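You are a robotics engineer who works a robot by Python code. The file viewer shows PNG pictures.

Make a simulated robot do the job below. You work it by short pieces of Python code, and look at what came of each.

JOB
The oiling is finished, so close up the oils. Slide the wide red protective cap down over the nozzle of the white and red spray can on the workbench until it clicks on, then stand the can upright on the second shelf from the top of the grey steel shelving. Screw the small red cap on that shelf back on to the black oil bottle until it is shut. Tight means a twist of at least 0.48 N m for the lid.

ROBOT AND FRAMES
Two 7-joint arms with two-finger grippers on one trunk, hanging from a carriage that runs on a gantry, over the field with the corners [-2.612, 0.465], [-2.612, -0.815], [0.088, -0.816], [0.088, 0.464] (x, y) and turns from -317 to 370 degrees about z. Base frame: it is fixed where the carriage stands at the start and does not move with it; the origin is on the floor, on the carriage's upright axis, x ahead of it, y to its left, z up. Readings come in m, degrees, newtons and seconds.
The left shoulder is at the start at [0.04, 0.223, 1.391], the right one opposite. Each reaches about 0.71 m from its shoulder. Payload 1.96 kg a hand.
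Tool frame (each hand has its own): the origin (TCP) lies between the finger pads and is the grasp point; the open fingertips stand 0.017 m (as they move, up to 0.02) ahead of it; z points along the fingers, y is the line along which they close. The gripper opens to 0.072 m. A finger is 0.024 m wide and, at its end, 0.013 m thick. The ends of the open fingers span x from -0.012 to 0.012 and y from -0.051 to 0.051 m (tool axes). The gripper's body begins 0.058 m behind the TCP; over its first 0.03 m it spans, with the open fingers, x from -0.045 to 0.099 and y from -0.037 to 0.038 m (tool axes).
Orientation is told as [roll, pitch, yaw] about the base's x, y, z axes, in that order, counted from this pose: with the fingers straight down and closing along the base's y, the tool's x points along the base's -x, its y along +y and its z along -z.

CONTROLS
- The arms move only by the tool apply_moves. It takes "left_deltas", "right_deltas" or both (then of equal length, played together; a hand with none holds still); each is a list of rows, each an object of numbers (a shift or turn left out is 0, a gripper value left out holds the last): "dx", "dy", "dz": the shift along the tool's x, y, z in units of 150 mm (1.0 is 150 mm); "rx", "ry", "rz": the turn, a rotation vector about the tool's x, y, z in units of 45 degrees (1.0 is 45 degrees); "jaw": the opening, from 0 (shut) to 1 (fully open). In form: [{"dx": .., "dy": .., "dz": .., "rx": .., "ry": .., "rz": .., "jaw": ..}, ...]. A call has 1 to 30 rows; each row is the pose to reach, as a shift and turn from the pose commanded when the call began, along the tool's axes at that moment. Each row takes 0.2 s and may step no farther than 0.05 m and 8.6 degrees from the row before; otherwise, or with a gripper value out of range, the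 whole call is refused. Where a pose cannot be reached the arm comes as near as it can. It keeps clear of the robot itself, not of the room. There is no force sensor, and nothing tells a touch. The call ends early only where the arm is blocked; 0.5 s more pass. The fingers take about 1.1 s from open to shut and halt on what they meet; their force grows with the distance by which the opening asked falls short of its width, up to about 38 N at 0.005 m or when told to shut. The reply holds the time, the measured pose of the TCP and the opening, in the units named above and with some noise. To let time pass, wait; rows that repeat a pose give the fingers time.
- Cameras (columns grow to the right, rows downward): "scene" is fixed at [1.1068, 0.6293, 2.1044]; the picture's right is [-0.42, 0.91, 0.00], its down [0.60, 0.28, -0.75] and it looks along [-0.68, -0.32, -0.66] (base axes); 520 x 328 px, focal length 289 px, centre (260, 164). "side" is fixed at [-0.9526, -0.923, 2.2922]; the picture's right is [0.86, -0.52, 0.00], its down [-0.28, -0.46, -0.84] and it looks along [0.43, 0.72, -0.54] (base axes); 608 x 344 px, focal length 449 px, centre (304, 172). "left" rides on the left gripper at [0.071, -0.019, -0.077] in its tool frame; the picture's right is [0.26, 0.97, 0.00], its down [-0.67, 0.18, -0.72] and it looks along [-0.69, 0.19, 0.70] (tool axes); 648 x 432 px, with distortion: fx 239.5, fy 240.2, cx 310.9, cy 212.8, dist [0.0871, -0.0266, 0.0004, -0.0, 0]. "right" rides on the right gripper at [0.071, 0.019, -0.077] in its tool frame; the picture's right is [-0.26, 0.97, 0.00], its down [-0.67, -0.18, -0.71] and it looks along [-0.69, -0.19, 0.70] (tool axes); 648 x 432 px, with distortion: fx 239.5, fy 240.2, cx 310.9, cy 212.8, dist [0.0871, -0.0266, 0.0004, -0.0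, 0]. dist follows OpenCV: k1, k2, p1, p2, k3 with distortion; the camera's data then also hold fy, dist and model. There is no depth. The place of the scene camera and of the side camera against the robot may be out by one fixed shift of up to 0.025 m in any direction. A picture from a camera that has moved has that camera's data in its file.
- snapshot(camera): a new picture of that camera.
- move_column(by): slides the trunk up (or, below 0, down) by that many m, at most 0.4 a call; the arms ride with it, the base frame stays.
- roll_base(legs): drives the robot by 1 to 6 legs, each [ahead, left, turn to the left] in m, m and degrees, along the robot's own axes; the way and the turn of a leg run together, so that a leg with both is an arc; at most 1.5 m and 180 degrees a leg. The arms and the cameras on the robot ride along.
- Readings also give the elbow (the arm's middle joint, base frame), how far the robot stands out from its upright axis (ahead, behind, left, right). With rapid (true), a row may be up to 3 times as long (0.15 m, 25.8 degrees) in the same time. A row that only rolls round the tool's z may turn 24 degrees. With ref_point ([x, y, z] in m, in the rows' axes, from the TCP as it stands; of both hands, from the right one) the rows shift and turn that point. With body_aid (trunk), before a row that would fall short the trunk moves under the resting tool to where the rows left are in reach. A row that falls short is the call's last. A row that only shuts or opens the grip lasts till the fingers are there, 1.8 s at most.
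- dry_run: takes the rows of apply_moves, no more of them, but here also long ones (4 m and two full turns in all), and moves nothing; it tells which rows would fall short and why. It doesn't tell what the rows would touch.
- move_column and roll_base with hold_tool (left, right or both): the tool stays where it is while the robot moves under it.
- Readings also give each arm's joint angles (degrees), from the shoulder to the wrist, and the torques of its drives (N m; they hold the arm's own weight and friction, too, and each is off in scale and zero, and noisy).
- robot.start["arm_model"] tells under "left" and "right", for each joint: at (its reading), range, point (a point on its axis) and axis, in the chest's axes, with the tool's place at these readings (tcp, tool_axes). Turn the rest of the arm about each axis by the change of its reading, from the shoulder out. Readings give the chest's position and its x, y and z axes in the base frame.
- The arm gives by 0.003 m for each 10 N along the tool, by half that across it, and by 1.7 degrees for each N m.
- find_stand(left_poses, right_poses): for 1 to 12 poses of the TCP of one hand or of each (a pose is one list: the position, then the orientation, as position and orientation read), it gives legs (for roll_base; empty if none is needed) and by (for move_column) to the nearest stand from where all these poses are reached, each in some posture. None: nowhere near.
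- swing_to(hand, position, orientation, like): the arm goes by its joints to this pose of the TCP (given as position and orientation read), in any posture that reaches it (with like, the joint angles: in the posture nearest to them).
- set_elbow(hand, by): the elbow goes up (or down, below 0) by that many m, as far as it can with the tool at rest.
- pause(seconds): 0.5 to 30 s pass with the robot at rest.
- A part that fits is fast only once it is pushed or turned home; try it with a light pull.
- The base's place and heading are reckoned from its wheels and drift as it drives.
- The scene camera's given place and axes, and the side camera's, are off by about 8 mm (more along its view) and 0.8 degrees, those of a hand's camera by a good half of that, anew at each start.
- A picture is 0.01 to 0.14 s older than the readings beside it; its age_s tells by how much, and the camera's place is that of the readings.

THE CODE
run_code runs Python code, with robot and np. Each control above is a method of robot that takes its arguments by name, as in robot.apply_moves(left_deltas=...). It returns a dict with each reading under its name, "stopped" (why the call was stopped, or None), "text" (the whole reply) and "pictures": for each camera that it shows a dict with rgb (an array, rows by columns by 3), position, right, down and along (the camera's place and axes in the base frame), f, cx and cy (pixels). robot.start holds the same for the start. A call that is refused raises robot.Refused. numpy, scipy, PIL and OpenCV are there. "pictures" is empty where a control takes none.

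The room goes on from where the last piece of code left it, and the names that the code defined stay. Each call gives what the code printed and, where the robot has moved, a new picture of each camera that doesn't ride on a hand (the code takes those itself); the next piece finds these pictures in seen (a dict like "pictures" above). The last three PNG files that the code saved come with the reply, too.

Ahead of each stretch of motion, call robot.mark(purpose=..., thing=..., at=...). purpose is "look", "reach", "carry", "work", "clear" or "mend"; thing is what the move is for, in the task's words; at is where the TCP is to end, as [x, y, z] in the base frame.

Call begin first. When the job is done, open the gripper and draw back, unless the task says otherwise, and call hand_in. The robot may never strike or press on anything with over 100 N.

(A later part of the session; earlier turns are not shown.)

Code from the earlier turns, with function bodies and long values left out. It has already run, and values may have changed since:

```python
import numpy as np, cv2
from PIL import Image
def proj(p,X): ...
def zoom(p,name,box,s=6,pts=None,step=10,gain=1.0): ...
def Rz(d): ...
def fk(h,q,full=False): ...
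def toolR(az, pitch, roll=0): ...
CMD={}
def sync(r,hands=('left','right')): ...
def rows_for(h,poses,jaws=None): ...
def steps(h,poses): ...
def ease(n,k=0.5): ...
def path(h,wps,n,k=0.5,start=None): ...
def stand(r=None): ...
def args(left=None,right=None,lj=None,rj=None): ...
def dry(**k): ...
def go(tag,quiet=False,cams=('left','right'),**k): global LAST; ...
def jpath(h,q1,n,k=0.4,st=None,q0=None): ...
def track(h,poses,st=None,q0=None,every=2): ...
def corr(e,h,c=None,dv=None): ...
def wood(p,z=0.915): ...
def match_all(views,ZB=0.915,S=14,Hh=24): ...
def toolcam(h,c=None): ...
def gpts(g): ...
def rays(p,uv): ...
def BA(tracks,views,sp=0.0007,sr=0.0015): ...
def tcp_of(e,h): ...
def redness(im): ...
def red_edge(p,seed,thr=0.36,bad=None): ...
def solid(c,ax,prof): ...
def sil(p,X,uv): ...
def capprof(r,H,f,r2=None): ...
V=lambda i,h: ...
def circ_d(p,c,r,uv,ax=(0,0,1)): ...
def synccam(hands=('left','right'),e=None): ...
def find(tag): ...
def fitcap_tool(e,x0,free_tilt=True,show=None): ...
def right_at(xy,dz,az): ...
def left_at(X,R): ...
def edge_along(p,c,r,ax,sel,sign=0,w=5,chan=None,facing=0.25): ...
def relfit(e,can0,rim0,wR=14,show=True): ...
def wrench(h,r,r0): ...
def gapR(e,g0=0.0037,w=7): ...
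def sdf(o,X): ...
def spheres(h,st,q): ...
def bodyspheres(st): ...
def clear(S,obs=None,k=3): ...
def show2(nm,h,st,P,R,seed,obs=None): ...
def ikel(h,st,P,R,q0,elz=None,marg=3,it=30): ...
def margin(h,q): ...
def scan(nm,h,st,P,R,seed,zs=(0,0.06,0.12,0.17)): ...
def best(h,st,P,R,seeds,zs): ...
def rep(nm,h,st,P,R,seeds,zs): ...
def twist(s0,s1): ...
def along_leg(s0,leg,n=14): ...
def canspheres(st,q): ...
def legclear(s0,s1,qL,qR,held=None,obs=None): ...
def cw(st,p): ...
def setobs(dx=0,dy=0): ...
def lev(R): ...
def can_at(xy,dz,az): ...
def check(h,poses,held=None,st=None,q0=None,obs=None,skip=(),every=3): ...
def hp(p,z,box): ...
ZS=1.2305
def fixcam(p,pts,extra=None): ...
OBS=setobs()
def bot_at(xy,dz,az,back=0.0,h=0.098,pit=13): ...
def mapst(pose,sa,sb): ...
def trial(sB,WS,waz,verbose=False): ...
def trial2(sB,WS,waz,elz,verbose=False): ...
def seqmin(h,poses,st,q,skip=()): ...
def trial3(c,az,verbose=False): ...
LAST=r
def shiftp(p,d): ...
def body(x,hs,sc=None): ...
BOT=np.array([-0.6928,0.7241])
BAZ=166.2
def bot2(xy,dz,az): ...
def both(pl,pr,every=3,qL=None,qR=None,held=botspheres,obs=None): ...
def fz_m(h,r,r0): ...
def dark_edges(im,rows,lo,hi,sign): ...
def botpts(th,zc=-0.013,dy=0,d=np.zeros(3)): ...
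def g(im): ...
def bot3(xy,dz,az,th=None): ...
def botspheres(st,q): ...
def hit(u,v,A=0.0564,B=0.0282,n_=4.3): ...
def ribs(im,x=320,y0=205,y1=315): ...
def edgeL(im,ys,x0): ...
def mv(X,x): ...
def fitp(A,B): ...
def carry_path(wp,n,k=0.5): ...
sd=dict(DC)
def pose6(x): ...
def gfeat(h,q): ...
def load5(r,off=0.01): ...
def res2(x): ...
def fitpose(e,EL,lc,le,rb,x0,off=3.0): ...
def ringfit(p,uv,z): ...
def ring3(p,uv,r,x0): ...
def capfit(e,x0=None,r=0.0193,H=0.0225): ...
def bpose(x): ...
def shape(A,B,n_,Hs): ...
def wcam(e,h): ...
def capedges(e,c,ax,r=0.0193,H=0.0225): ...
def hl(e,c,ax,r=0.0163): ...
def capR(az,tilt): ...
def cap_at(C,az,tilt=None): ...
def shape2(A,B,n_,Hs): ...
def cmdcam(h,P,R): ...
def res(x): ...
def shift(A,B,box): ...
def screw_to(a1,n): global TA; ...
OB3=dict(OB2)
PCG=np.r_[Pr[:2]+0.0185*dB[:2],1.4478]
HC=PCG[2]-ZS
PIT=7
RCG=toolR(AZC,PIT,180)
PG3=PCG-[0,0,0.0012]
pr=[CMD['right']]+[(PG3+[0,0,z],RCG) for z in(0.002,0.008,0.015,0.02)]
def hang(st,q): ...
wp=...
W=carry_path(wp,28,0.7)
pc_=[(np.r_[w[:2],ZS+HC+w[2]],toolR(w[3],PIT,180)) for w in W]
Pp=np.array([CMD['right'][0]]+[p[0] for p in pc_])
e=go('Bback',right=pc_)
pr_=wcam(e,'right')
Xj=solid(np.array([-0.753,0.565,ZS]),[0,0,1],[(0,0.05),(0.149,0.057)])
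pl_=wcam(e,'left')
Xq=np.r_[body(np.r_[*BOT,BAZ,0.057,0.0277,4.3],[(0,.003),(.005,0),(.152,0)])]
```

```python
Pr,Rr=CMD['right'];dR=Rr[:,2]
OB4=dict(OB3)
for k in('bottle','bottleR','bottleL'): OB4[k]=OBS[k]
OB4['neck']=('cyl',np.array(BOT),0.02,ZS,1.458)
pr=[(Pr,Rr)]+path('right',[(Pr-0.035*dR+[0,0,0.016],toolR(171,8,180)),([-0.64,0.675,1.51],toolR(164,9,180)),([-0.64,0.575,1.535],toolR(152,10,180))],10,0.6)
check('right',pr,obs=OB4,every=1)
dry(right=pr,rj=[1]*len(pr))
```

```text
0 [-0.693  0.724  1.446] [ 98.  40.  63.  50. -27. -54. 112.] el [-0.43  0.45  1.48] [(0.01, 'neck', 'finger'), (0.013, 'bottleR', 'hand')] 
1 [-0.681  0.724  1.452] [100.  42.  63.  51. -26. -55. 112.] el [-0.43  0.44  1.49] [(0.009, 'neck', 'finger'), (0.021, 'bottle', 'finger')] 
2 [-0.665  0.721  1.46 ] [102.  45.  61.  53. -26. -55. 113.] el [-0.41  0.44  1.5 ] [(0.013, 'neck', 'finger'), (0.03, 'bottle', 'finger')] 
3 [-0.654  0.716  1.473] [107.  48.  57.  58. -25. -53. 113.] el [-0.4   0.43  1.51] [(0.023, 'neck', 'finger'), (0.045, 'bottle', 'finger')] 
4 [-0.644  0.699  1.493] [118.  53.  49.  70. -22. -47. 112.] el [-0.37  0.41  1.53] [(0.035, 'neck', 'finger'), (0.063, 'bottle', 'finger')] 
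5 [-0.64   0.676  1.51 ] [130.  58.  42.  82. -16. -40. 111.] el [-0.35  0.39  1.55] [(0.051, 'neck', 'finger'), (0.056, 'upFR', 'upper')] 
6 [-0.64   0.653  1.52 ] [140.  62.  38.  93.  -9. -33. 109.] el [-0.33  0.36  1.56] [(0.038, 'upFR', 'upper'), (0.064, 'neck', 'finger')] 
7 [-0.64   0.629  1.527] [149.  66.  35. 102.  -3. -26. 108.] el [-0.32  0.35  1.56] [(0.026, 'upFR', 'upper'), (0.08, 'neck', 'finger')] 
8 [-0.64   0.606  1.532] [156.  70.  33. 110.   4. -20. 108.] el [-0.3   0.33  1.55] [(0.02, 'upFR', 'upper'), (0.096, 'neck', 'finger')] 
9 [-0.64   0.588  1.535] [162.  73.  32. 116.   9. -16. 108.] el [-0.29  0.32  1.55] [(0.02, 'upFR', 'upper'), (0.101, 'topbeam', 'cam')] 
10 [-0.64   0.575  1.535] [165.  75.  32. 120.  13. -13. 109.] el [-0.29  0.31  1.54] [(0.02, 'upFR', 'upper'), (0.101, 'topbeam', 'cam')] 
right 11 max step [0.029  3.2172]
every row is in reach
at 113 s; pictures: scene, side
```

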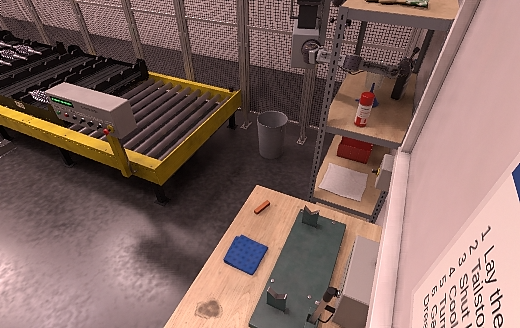

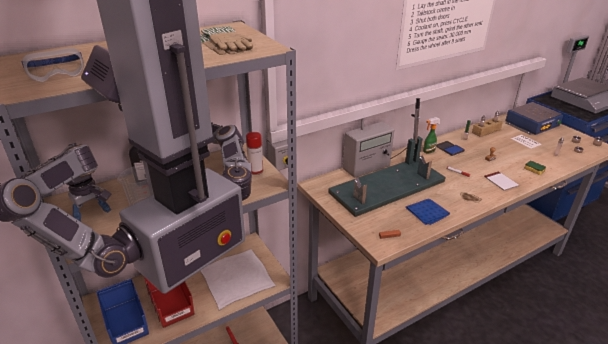

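```python
pr=[(Pr,Rr)]+path('right',[(Pr-0.035*dR+[0,0,0.018],toolR(171,8,180)),([-0.657,0.68,1.505],toolR(163,9,180)),([-0.695,0.565,1.525],toolR(150,10,180))],10,0.6)
check('right',pr,obs=OB4,every=1)
txt=robot.dry_run(**args(right=pr,rj=[1]*len(pr)))['text'];print(txt)
if 'every row is in reach' in txt:
    robot.mark(purpose='clear',thing='black oil bottle',at=[float(x) for x in pr[-1][0]])
    e=go('End',right=pr,rj=[1]*len(pr))
    pr_=wcam(e,'right');pl_=wcam(e,'left')
    Xc=solid(np.r_[BOT,1.4345],[0,0,1],[(0,0.0193),(0.0225,0.0185)])
    zoom(e['right'],'a.png',(0,0,648,432),2,step=50,gain=1.6,pts=proj(pr_,np.r_[Xq,Xc]))
    sd['rgb']=robot.snapshot(camera='side')['pictures']['side']['rgb']
    zoom(sd,'b.png',(100,100,290,230),6,step=10,gain=1.4)
    zoom(robot.snapshot(camera='scene')['pictures']['scene'],'c.png',(320,20,430,140),8,step=10,gain=1.5)
```

```text
0 [-0.693  0.724  1.446] [ 98.  40.  63.  50. -27. -54. 112.] el [-0.43  0.45  1.48] [(0.01, 'neck', 'finger'), (0.013, 'bottleR', 'hand')] 
1 [-0.679  0.724  1.452] [100.  42.  63.  51. -26. -55. 112.] el [-0.42  0.44  1.49] [(0.009, 'neck', 'finger'), (0.021, 'bottle', 'finger')] 
2 [-0.662  0.721  1.462] [102.  45.  61.  53. -26. -56. 113.] el [-0.41  0.44  1.5 ] [(0.014, 'neck', 'finger'), (0.032, 'bottle', 'finger')] 
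3 [-0.658  0.715  1.477] [109.  48.  56.  60. -24. -51. 113.] el [-0.4   0.43  1.51] [(0.021, 'neck', 'finger'), (0.047, 'bottle', 'finger')] 
4 [-0.657  0.693  1.498] [122.  53.  47.  75. -19. -41. 112.] el [-0.37  0.41  1.54] [(0.032, 'neck', 'finger'), (0.065, 'bottle', 'finger')] 
5 [-0.658  0.669  1.509] [132.  57.  41.  88. -13. -33. 110.] el [-0.35  0.38  1.56] [(0.043, 'neck', 'finger'), (0.056, 'upFR', 'upper')] 
6 [-0.662  0.644  1.516] [140.  61.  38.  98.  -7. -25. 109.] el [-0.34  0.37  1.56] [(0.04, 'upFR', 'upper'), (0.054, 'neck', 'finger')] 
7 [-0.671  0.619  1.521] [147.  63.  37. 108.  -2. -16. 109.] el [-0.32  0.35  1.56] [(0.031, 'upFR', 'upper'), (0.068, 'neck', 'finger')] 
8 [-0.68   0.596  1.524] [151.  65.  37. 115.   2.  -9. 111.] el [-0.32  0.34  1.57] [(0.028, 'upFR', 'upper'), (0.083, 'neck', 'finger')] 
9 [-0.689  0.578  1.525] [154.  65.  37. 121.   5.  -3. 113.] el [-0.32  0.34  1.57] [(0.028, 'upFR', 'upper'), (0.097, 'neck', 'finger')] 
10 [-0.695  0.565  1.525] [155.  65.  38. 125.   7.   1. 115.] el [-0.32  0.33  1.57] [(0.028, 'upFR', 'upper'), (0.107, 'neck', 'finger')] 
every row is in reach
stopped : None
time : 116.0
left_position : [-0.9399, 0.278, 1.4608]
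left_orientation : [-0.2, 0.0, 108.1]
left_finger_gap : 0.0716
left_joint angles : [168.4, 34.9, 60.8, 129.5, 64.5, -60.3, 3.1]
left_joint torques : [8.07, -1.21, 2.37, -3.96, 0.01, 0.06, -0.06]
left_elbow : [-1.0769, 0.0874, 1.6886]
right_position : [-0.6945, 0.566, 1.5239]
right_orientation : [1.6, 80.3, -28.4]
right_finger_gap : 0.0721
right_joint angles : [154.9, 65.7, 38.0, 124.8, 6.8, 1.3, 114.2]
right_joint torques : [8.05, -6.35, 5.39, -3.28, -1.96, 0.28, 0.04]
right_elbow : [-0.3141, 0.335, 1.5694]
robot x, y, heading : [-0.7141, 0.0931, 107.1]
chest position : [-0.715, 0.0939, 1.467]
left meas-cmd mm [ 0.1 -2.   0.8] deg [ 0.06 -0.19  0.1 ]
right meas-cmd mm [ 0.5  1.  -1.1] deg [0.39 0.13 0.02]
at 116 s; pictures: scene, side, a.png, b.png, c.png
```

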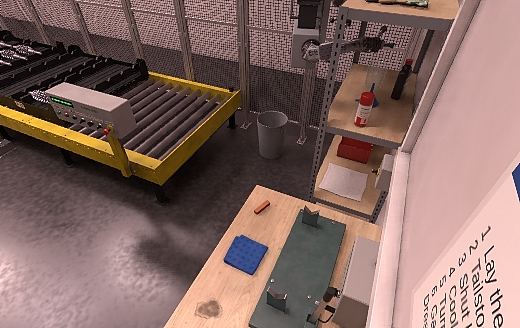

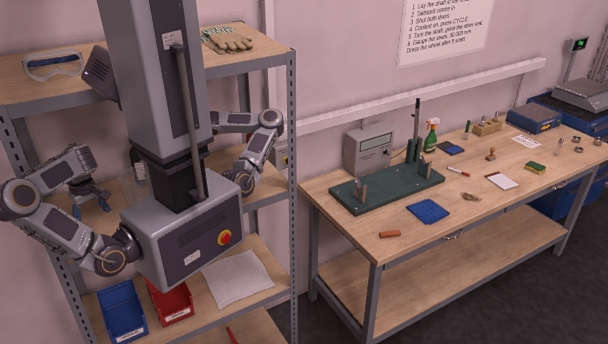

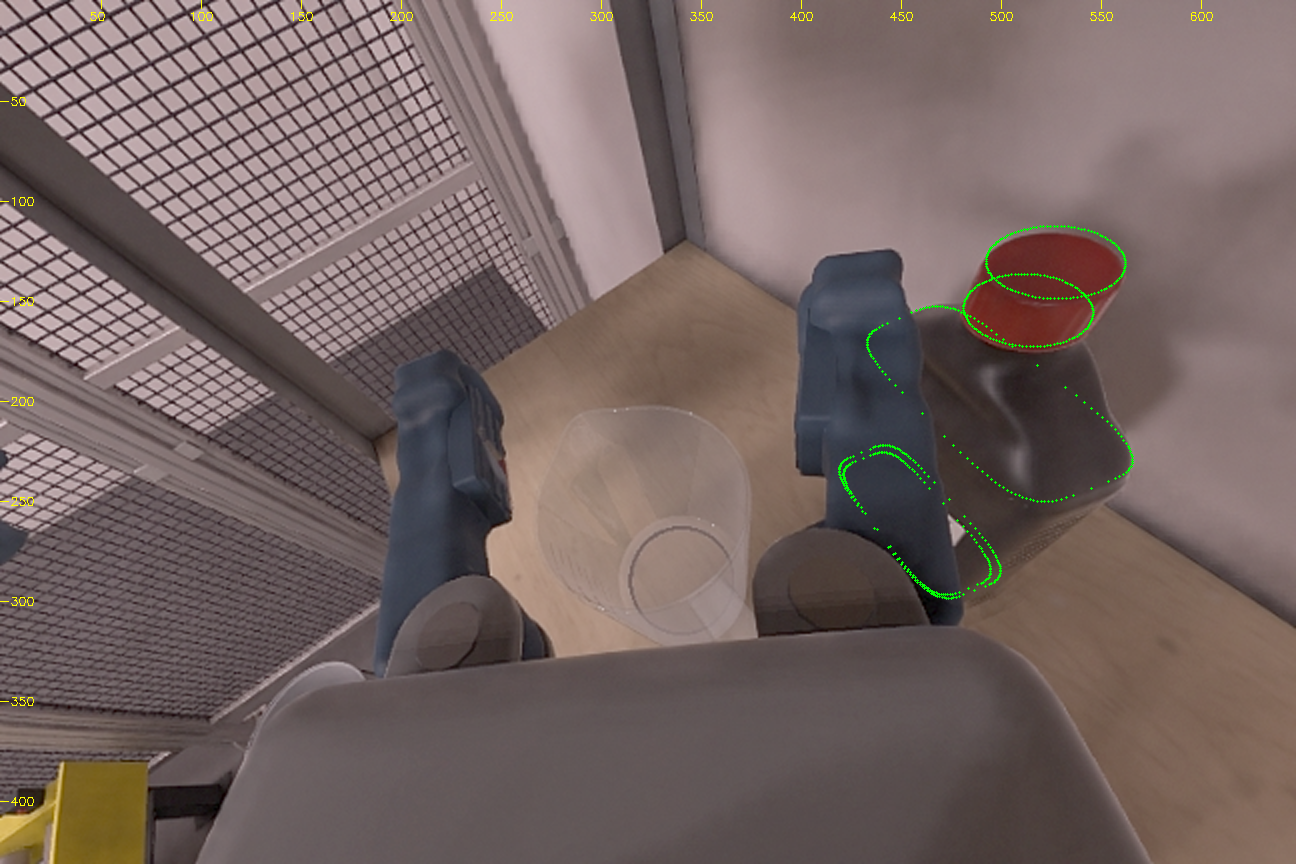

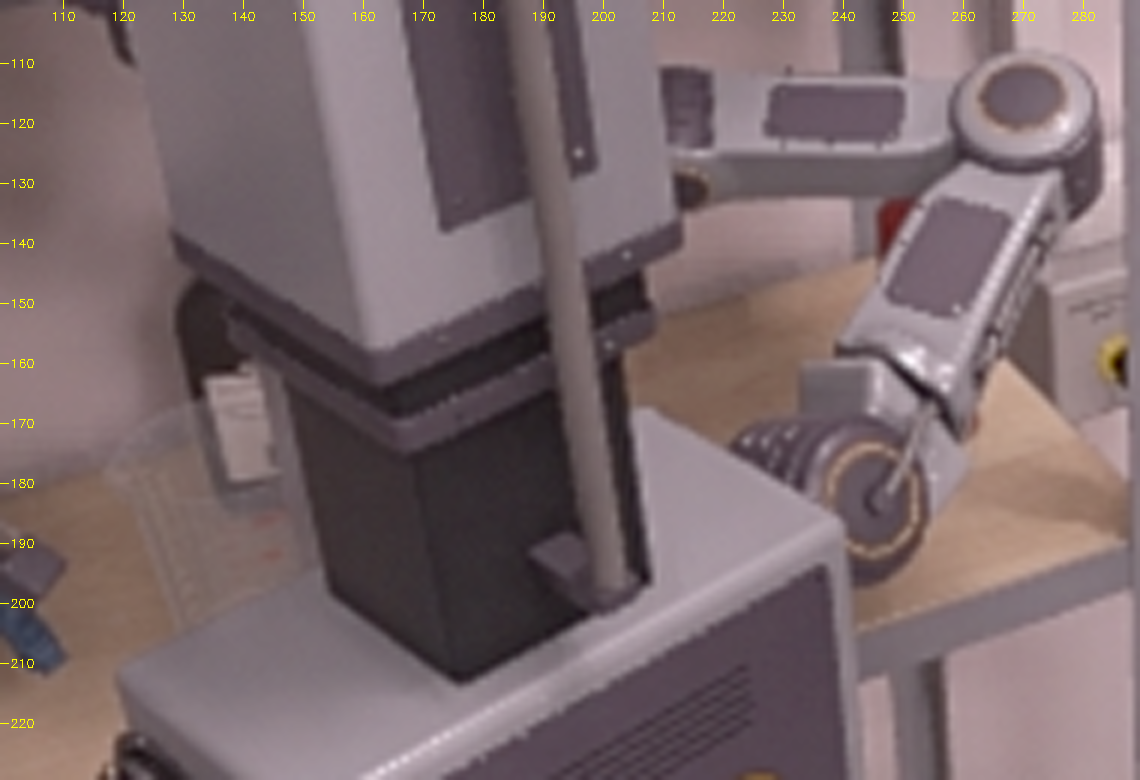

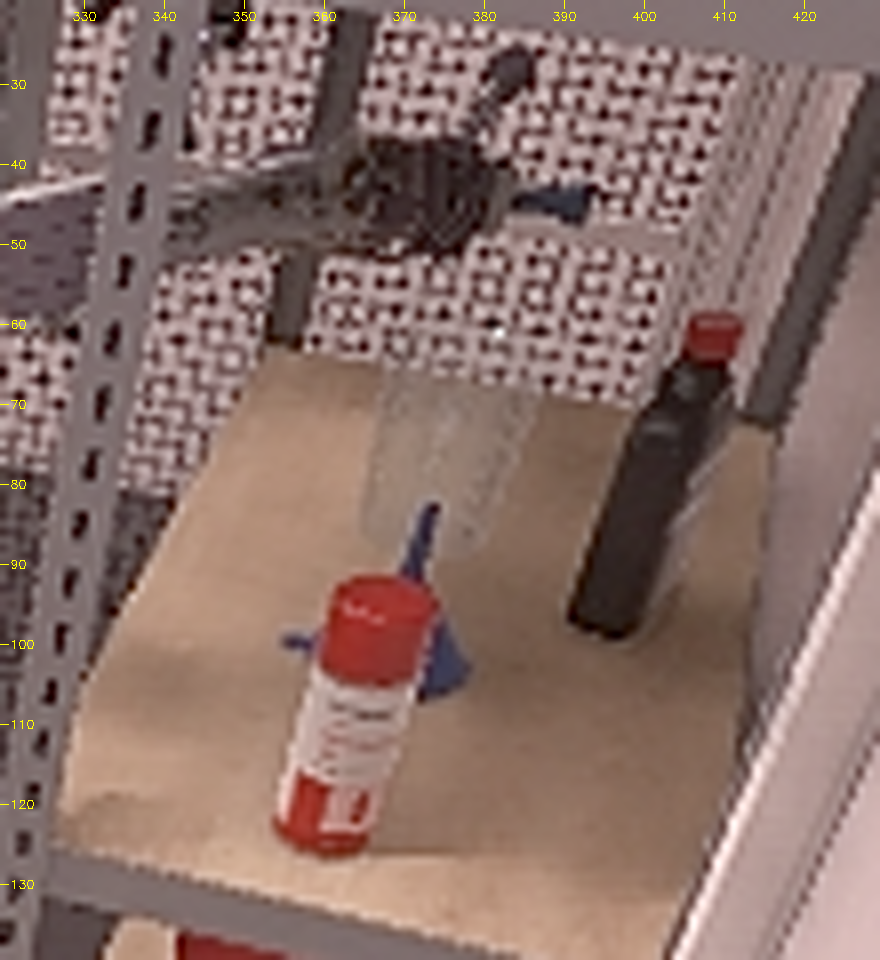

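```python
S0=robot.start['pictures'];a=S0['side']['rgb'];b=robot.snapshot(camera='side')['pictures']['side']['rgb']
Image.fromarray(cv2.resize(np.vstack([a,b]),None,fx=1.8,fy=1.8,interpolation=cv2.INTER_CUBIC)).save('a.png')
a=S0['scene']['rgb'];b=robot.snapshot(camera='scene')['pictures']['scene']['rgb']
Image.fromarray(cv2.resize(np.hstack([a[0:328,190:460],b[0:328,190:460]]),None,fx=3,fy=3,interpolation=cv2.INTER_CUBIC)).save('b.png')
A=find('Coff')['right']['rgb'];B=find('Bback')['right']['rgb']
Image.fromarray(cv2.resize(np.hstack([g(x)[140:330,250:400] for x in(A,B)]),None,fx=5,fy=5,interpolation=cv2.INTER_CUBIC)).save('c.png')
```

```text
at 116 s; pictures: a.png, b.png, c.png
```

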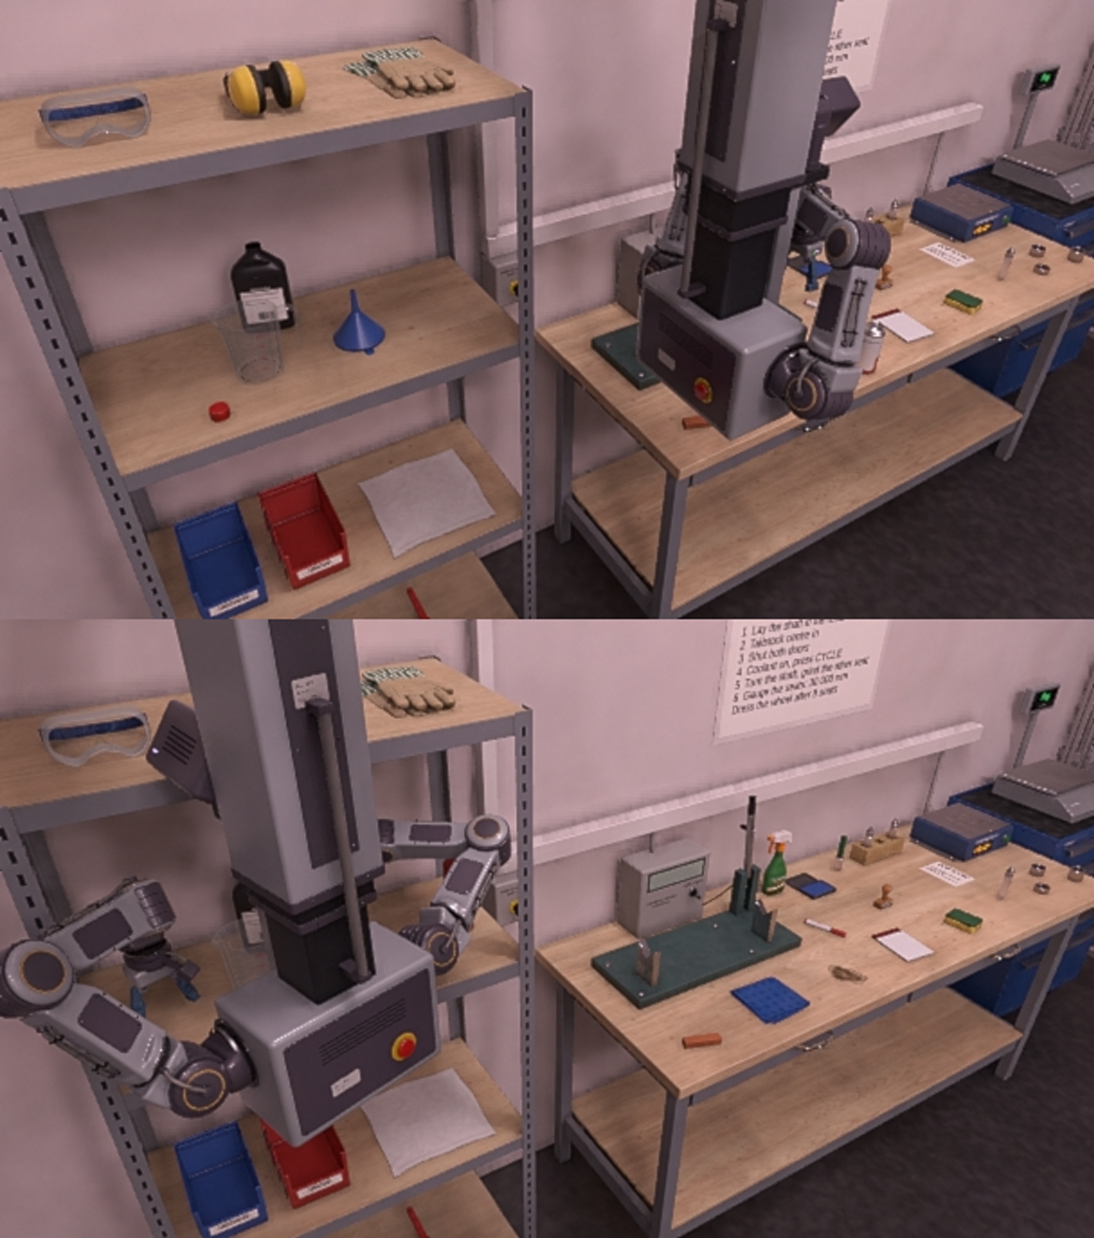

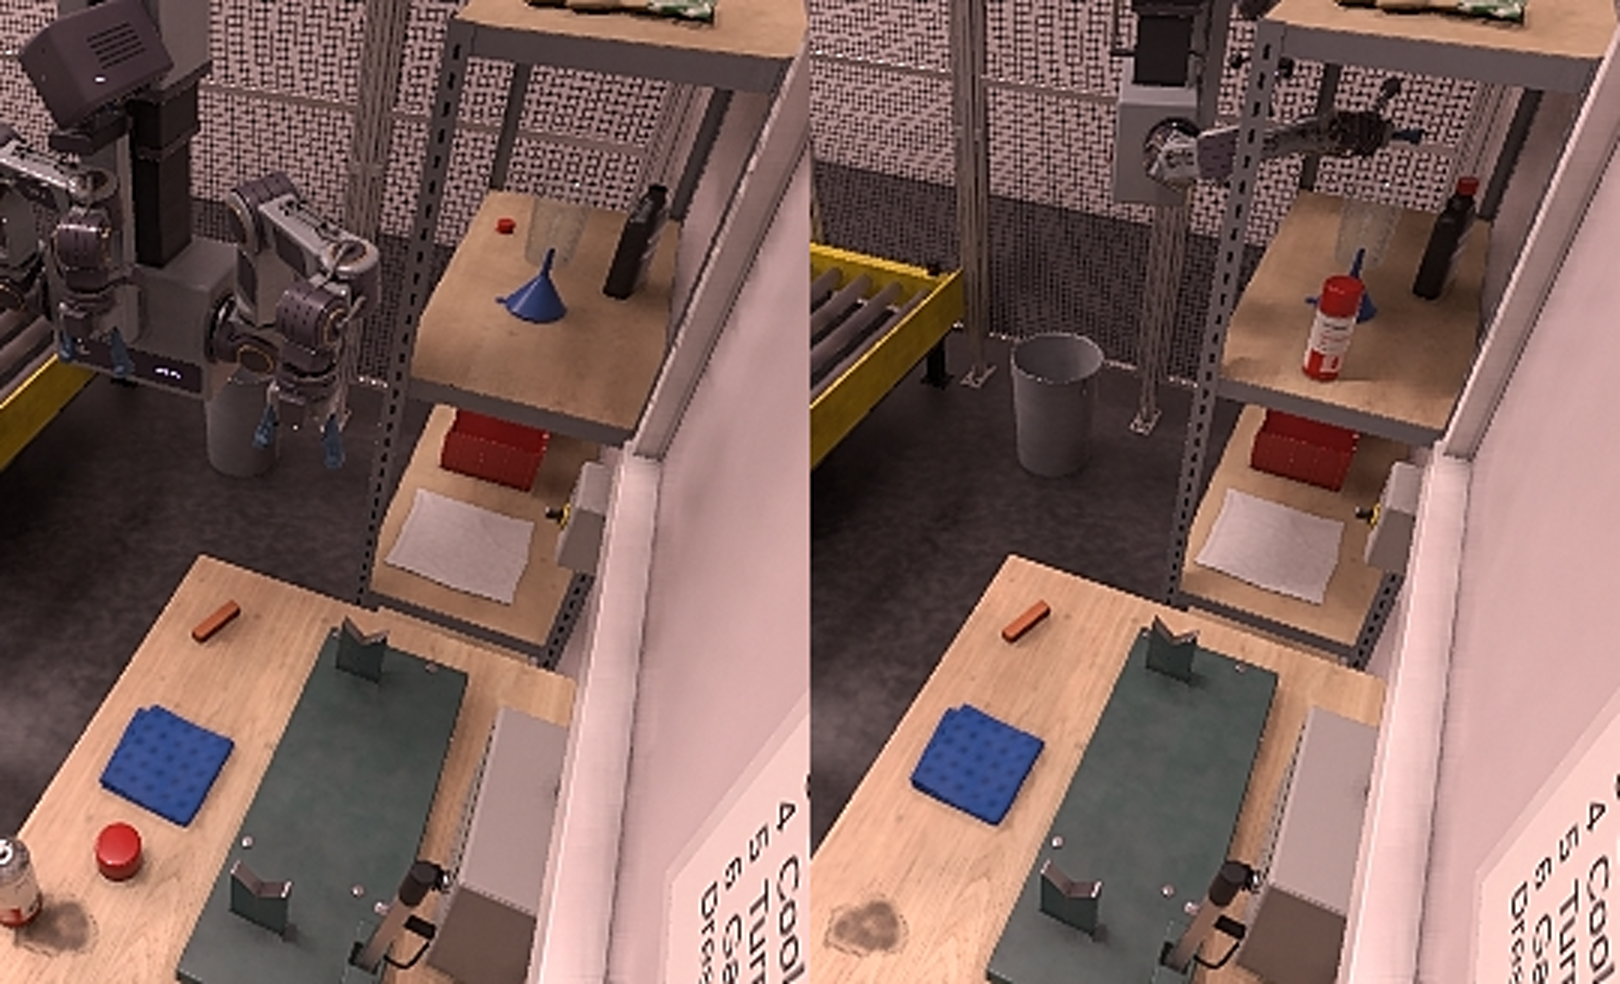

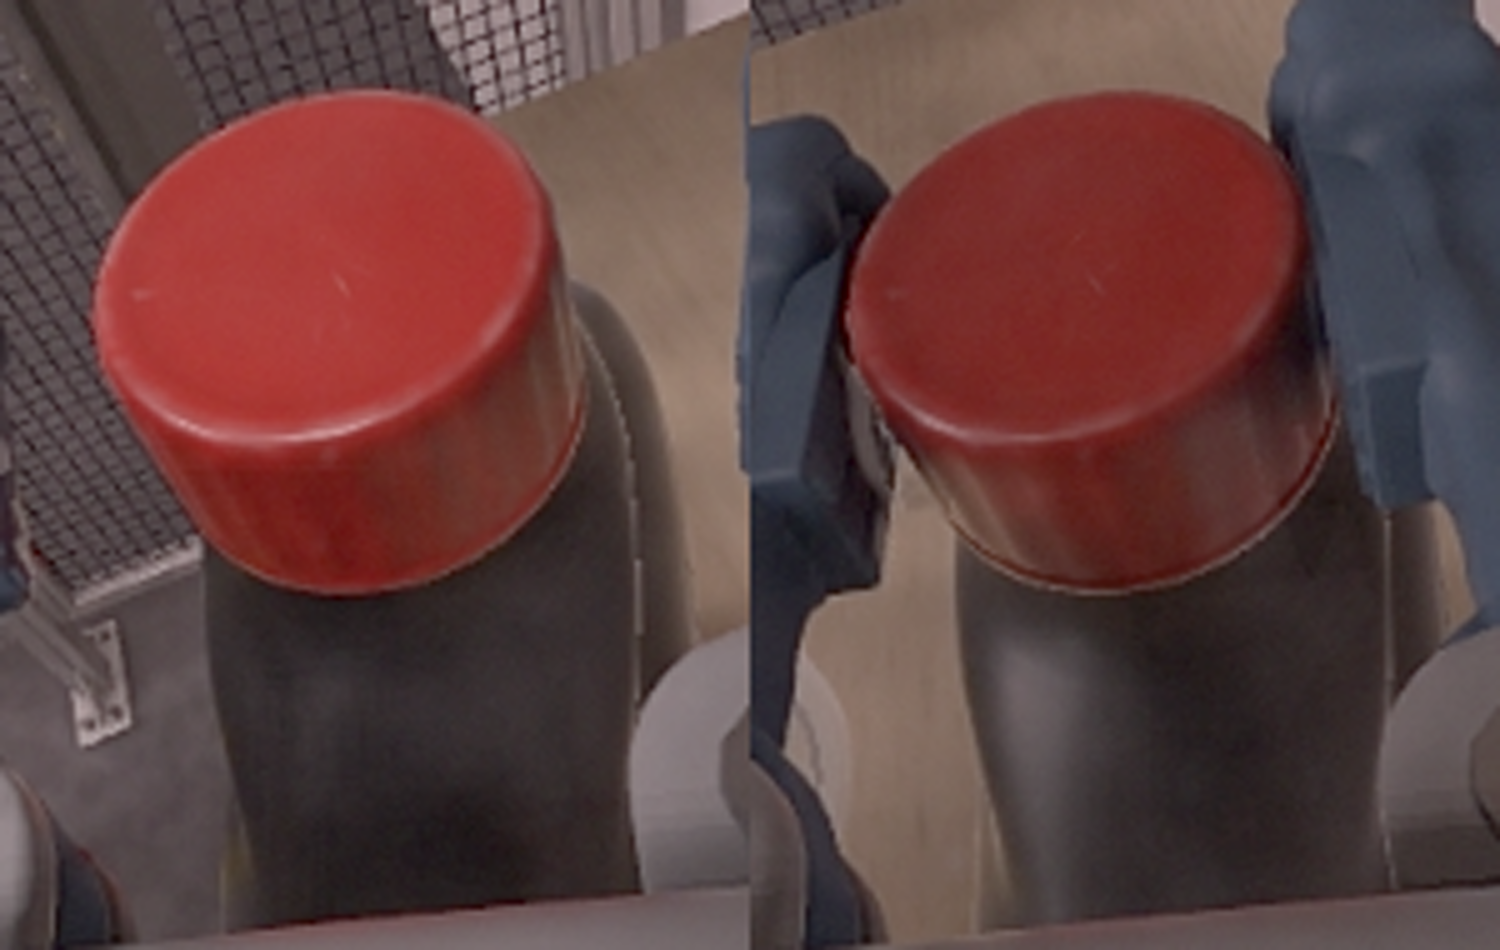

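Request:
hand_in()

```text
Handed in.
```

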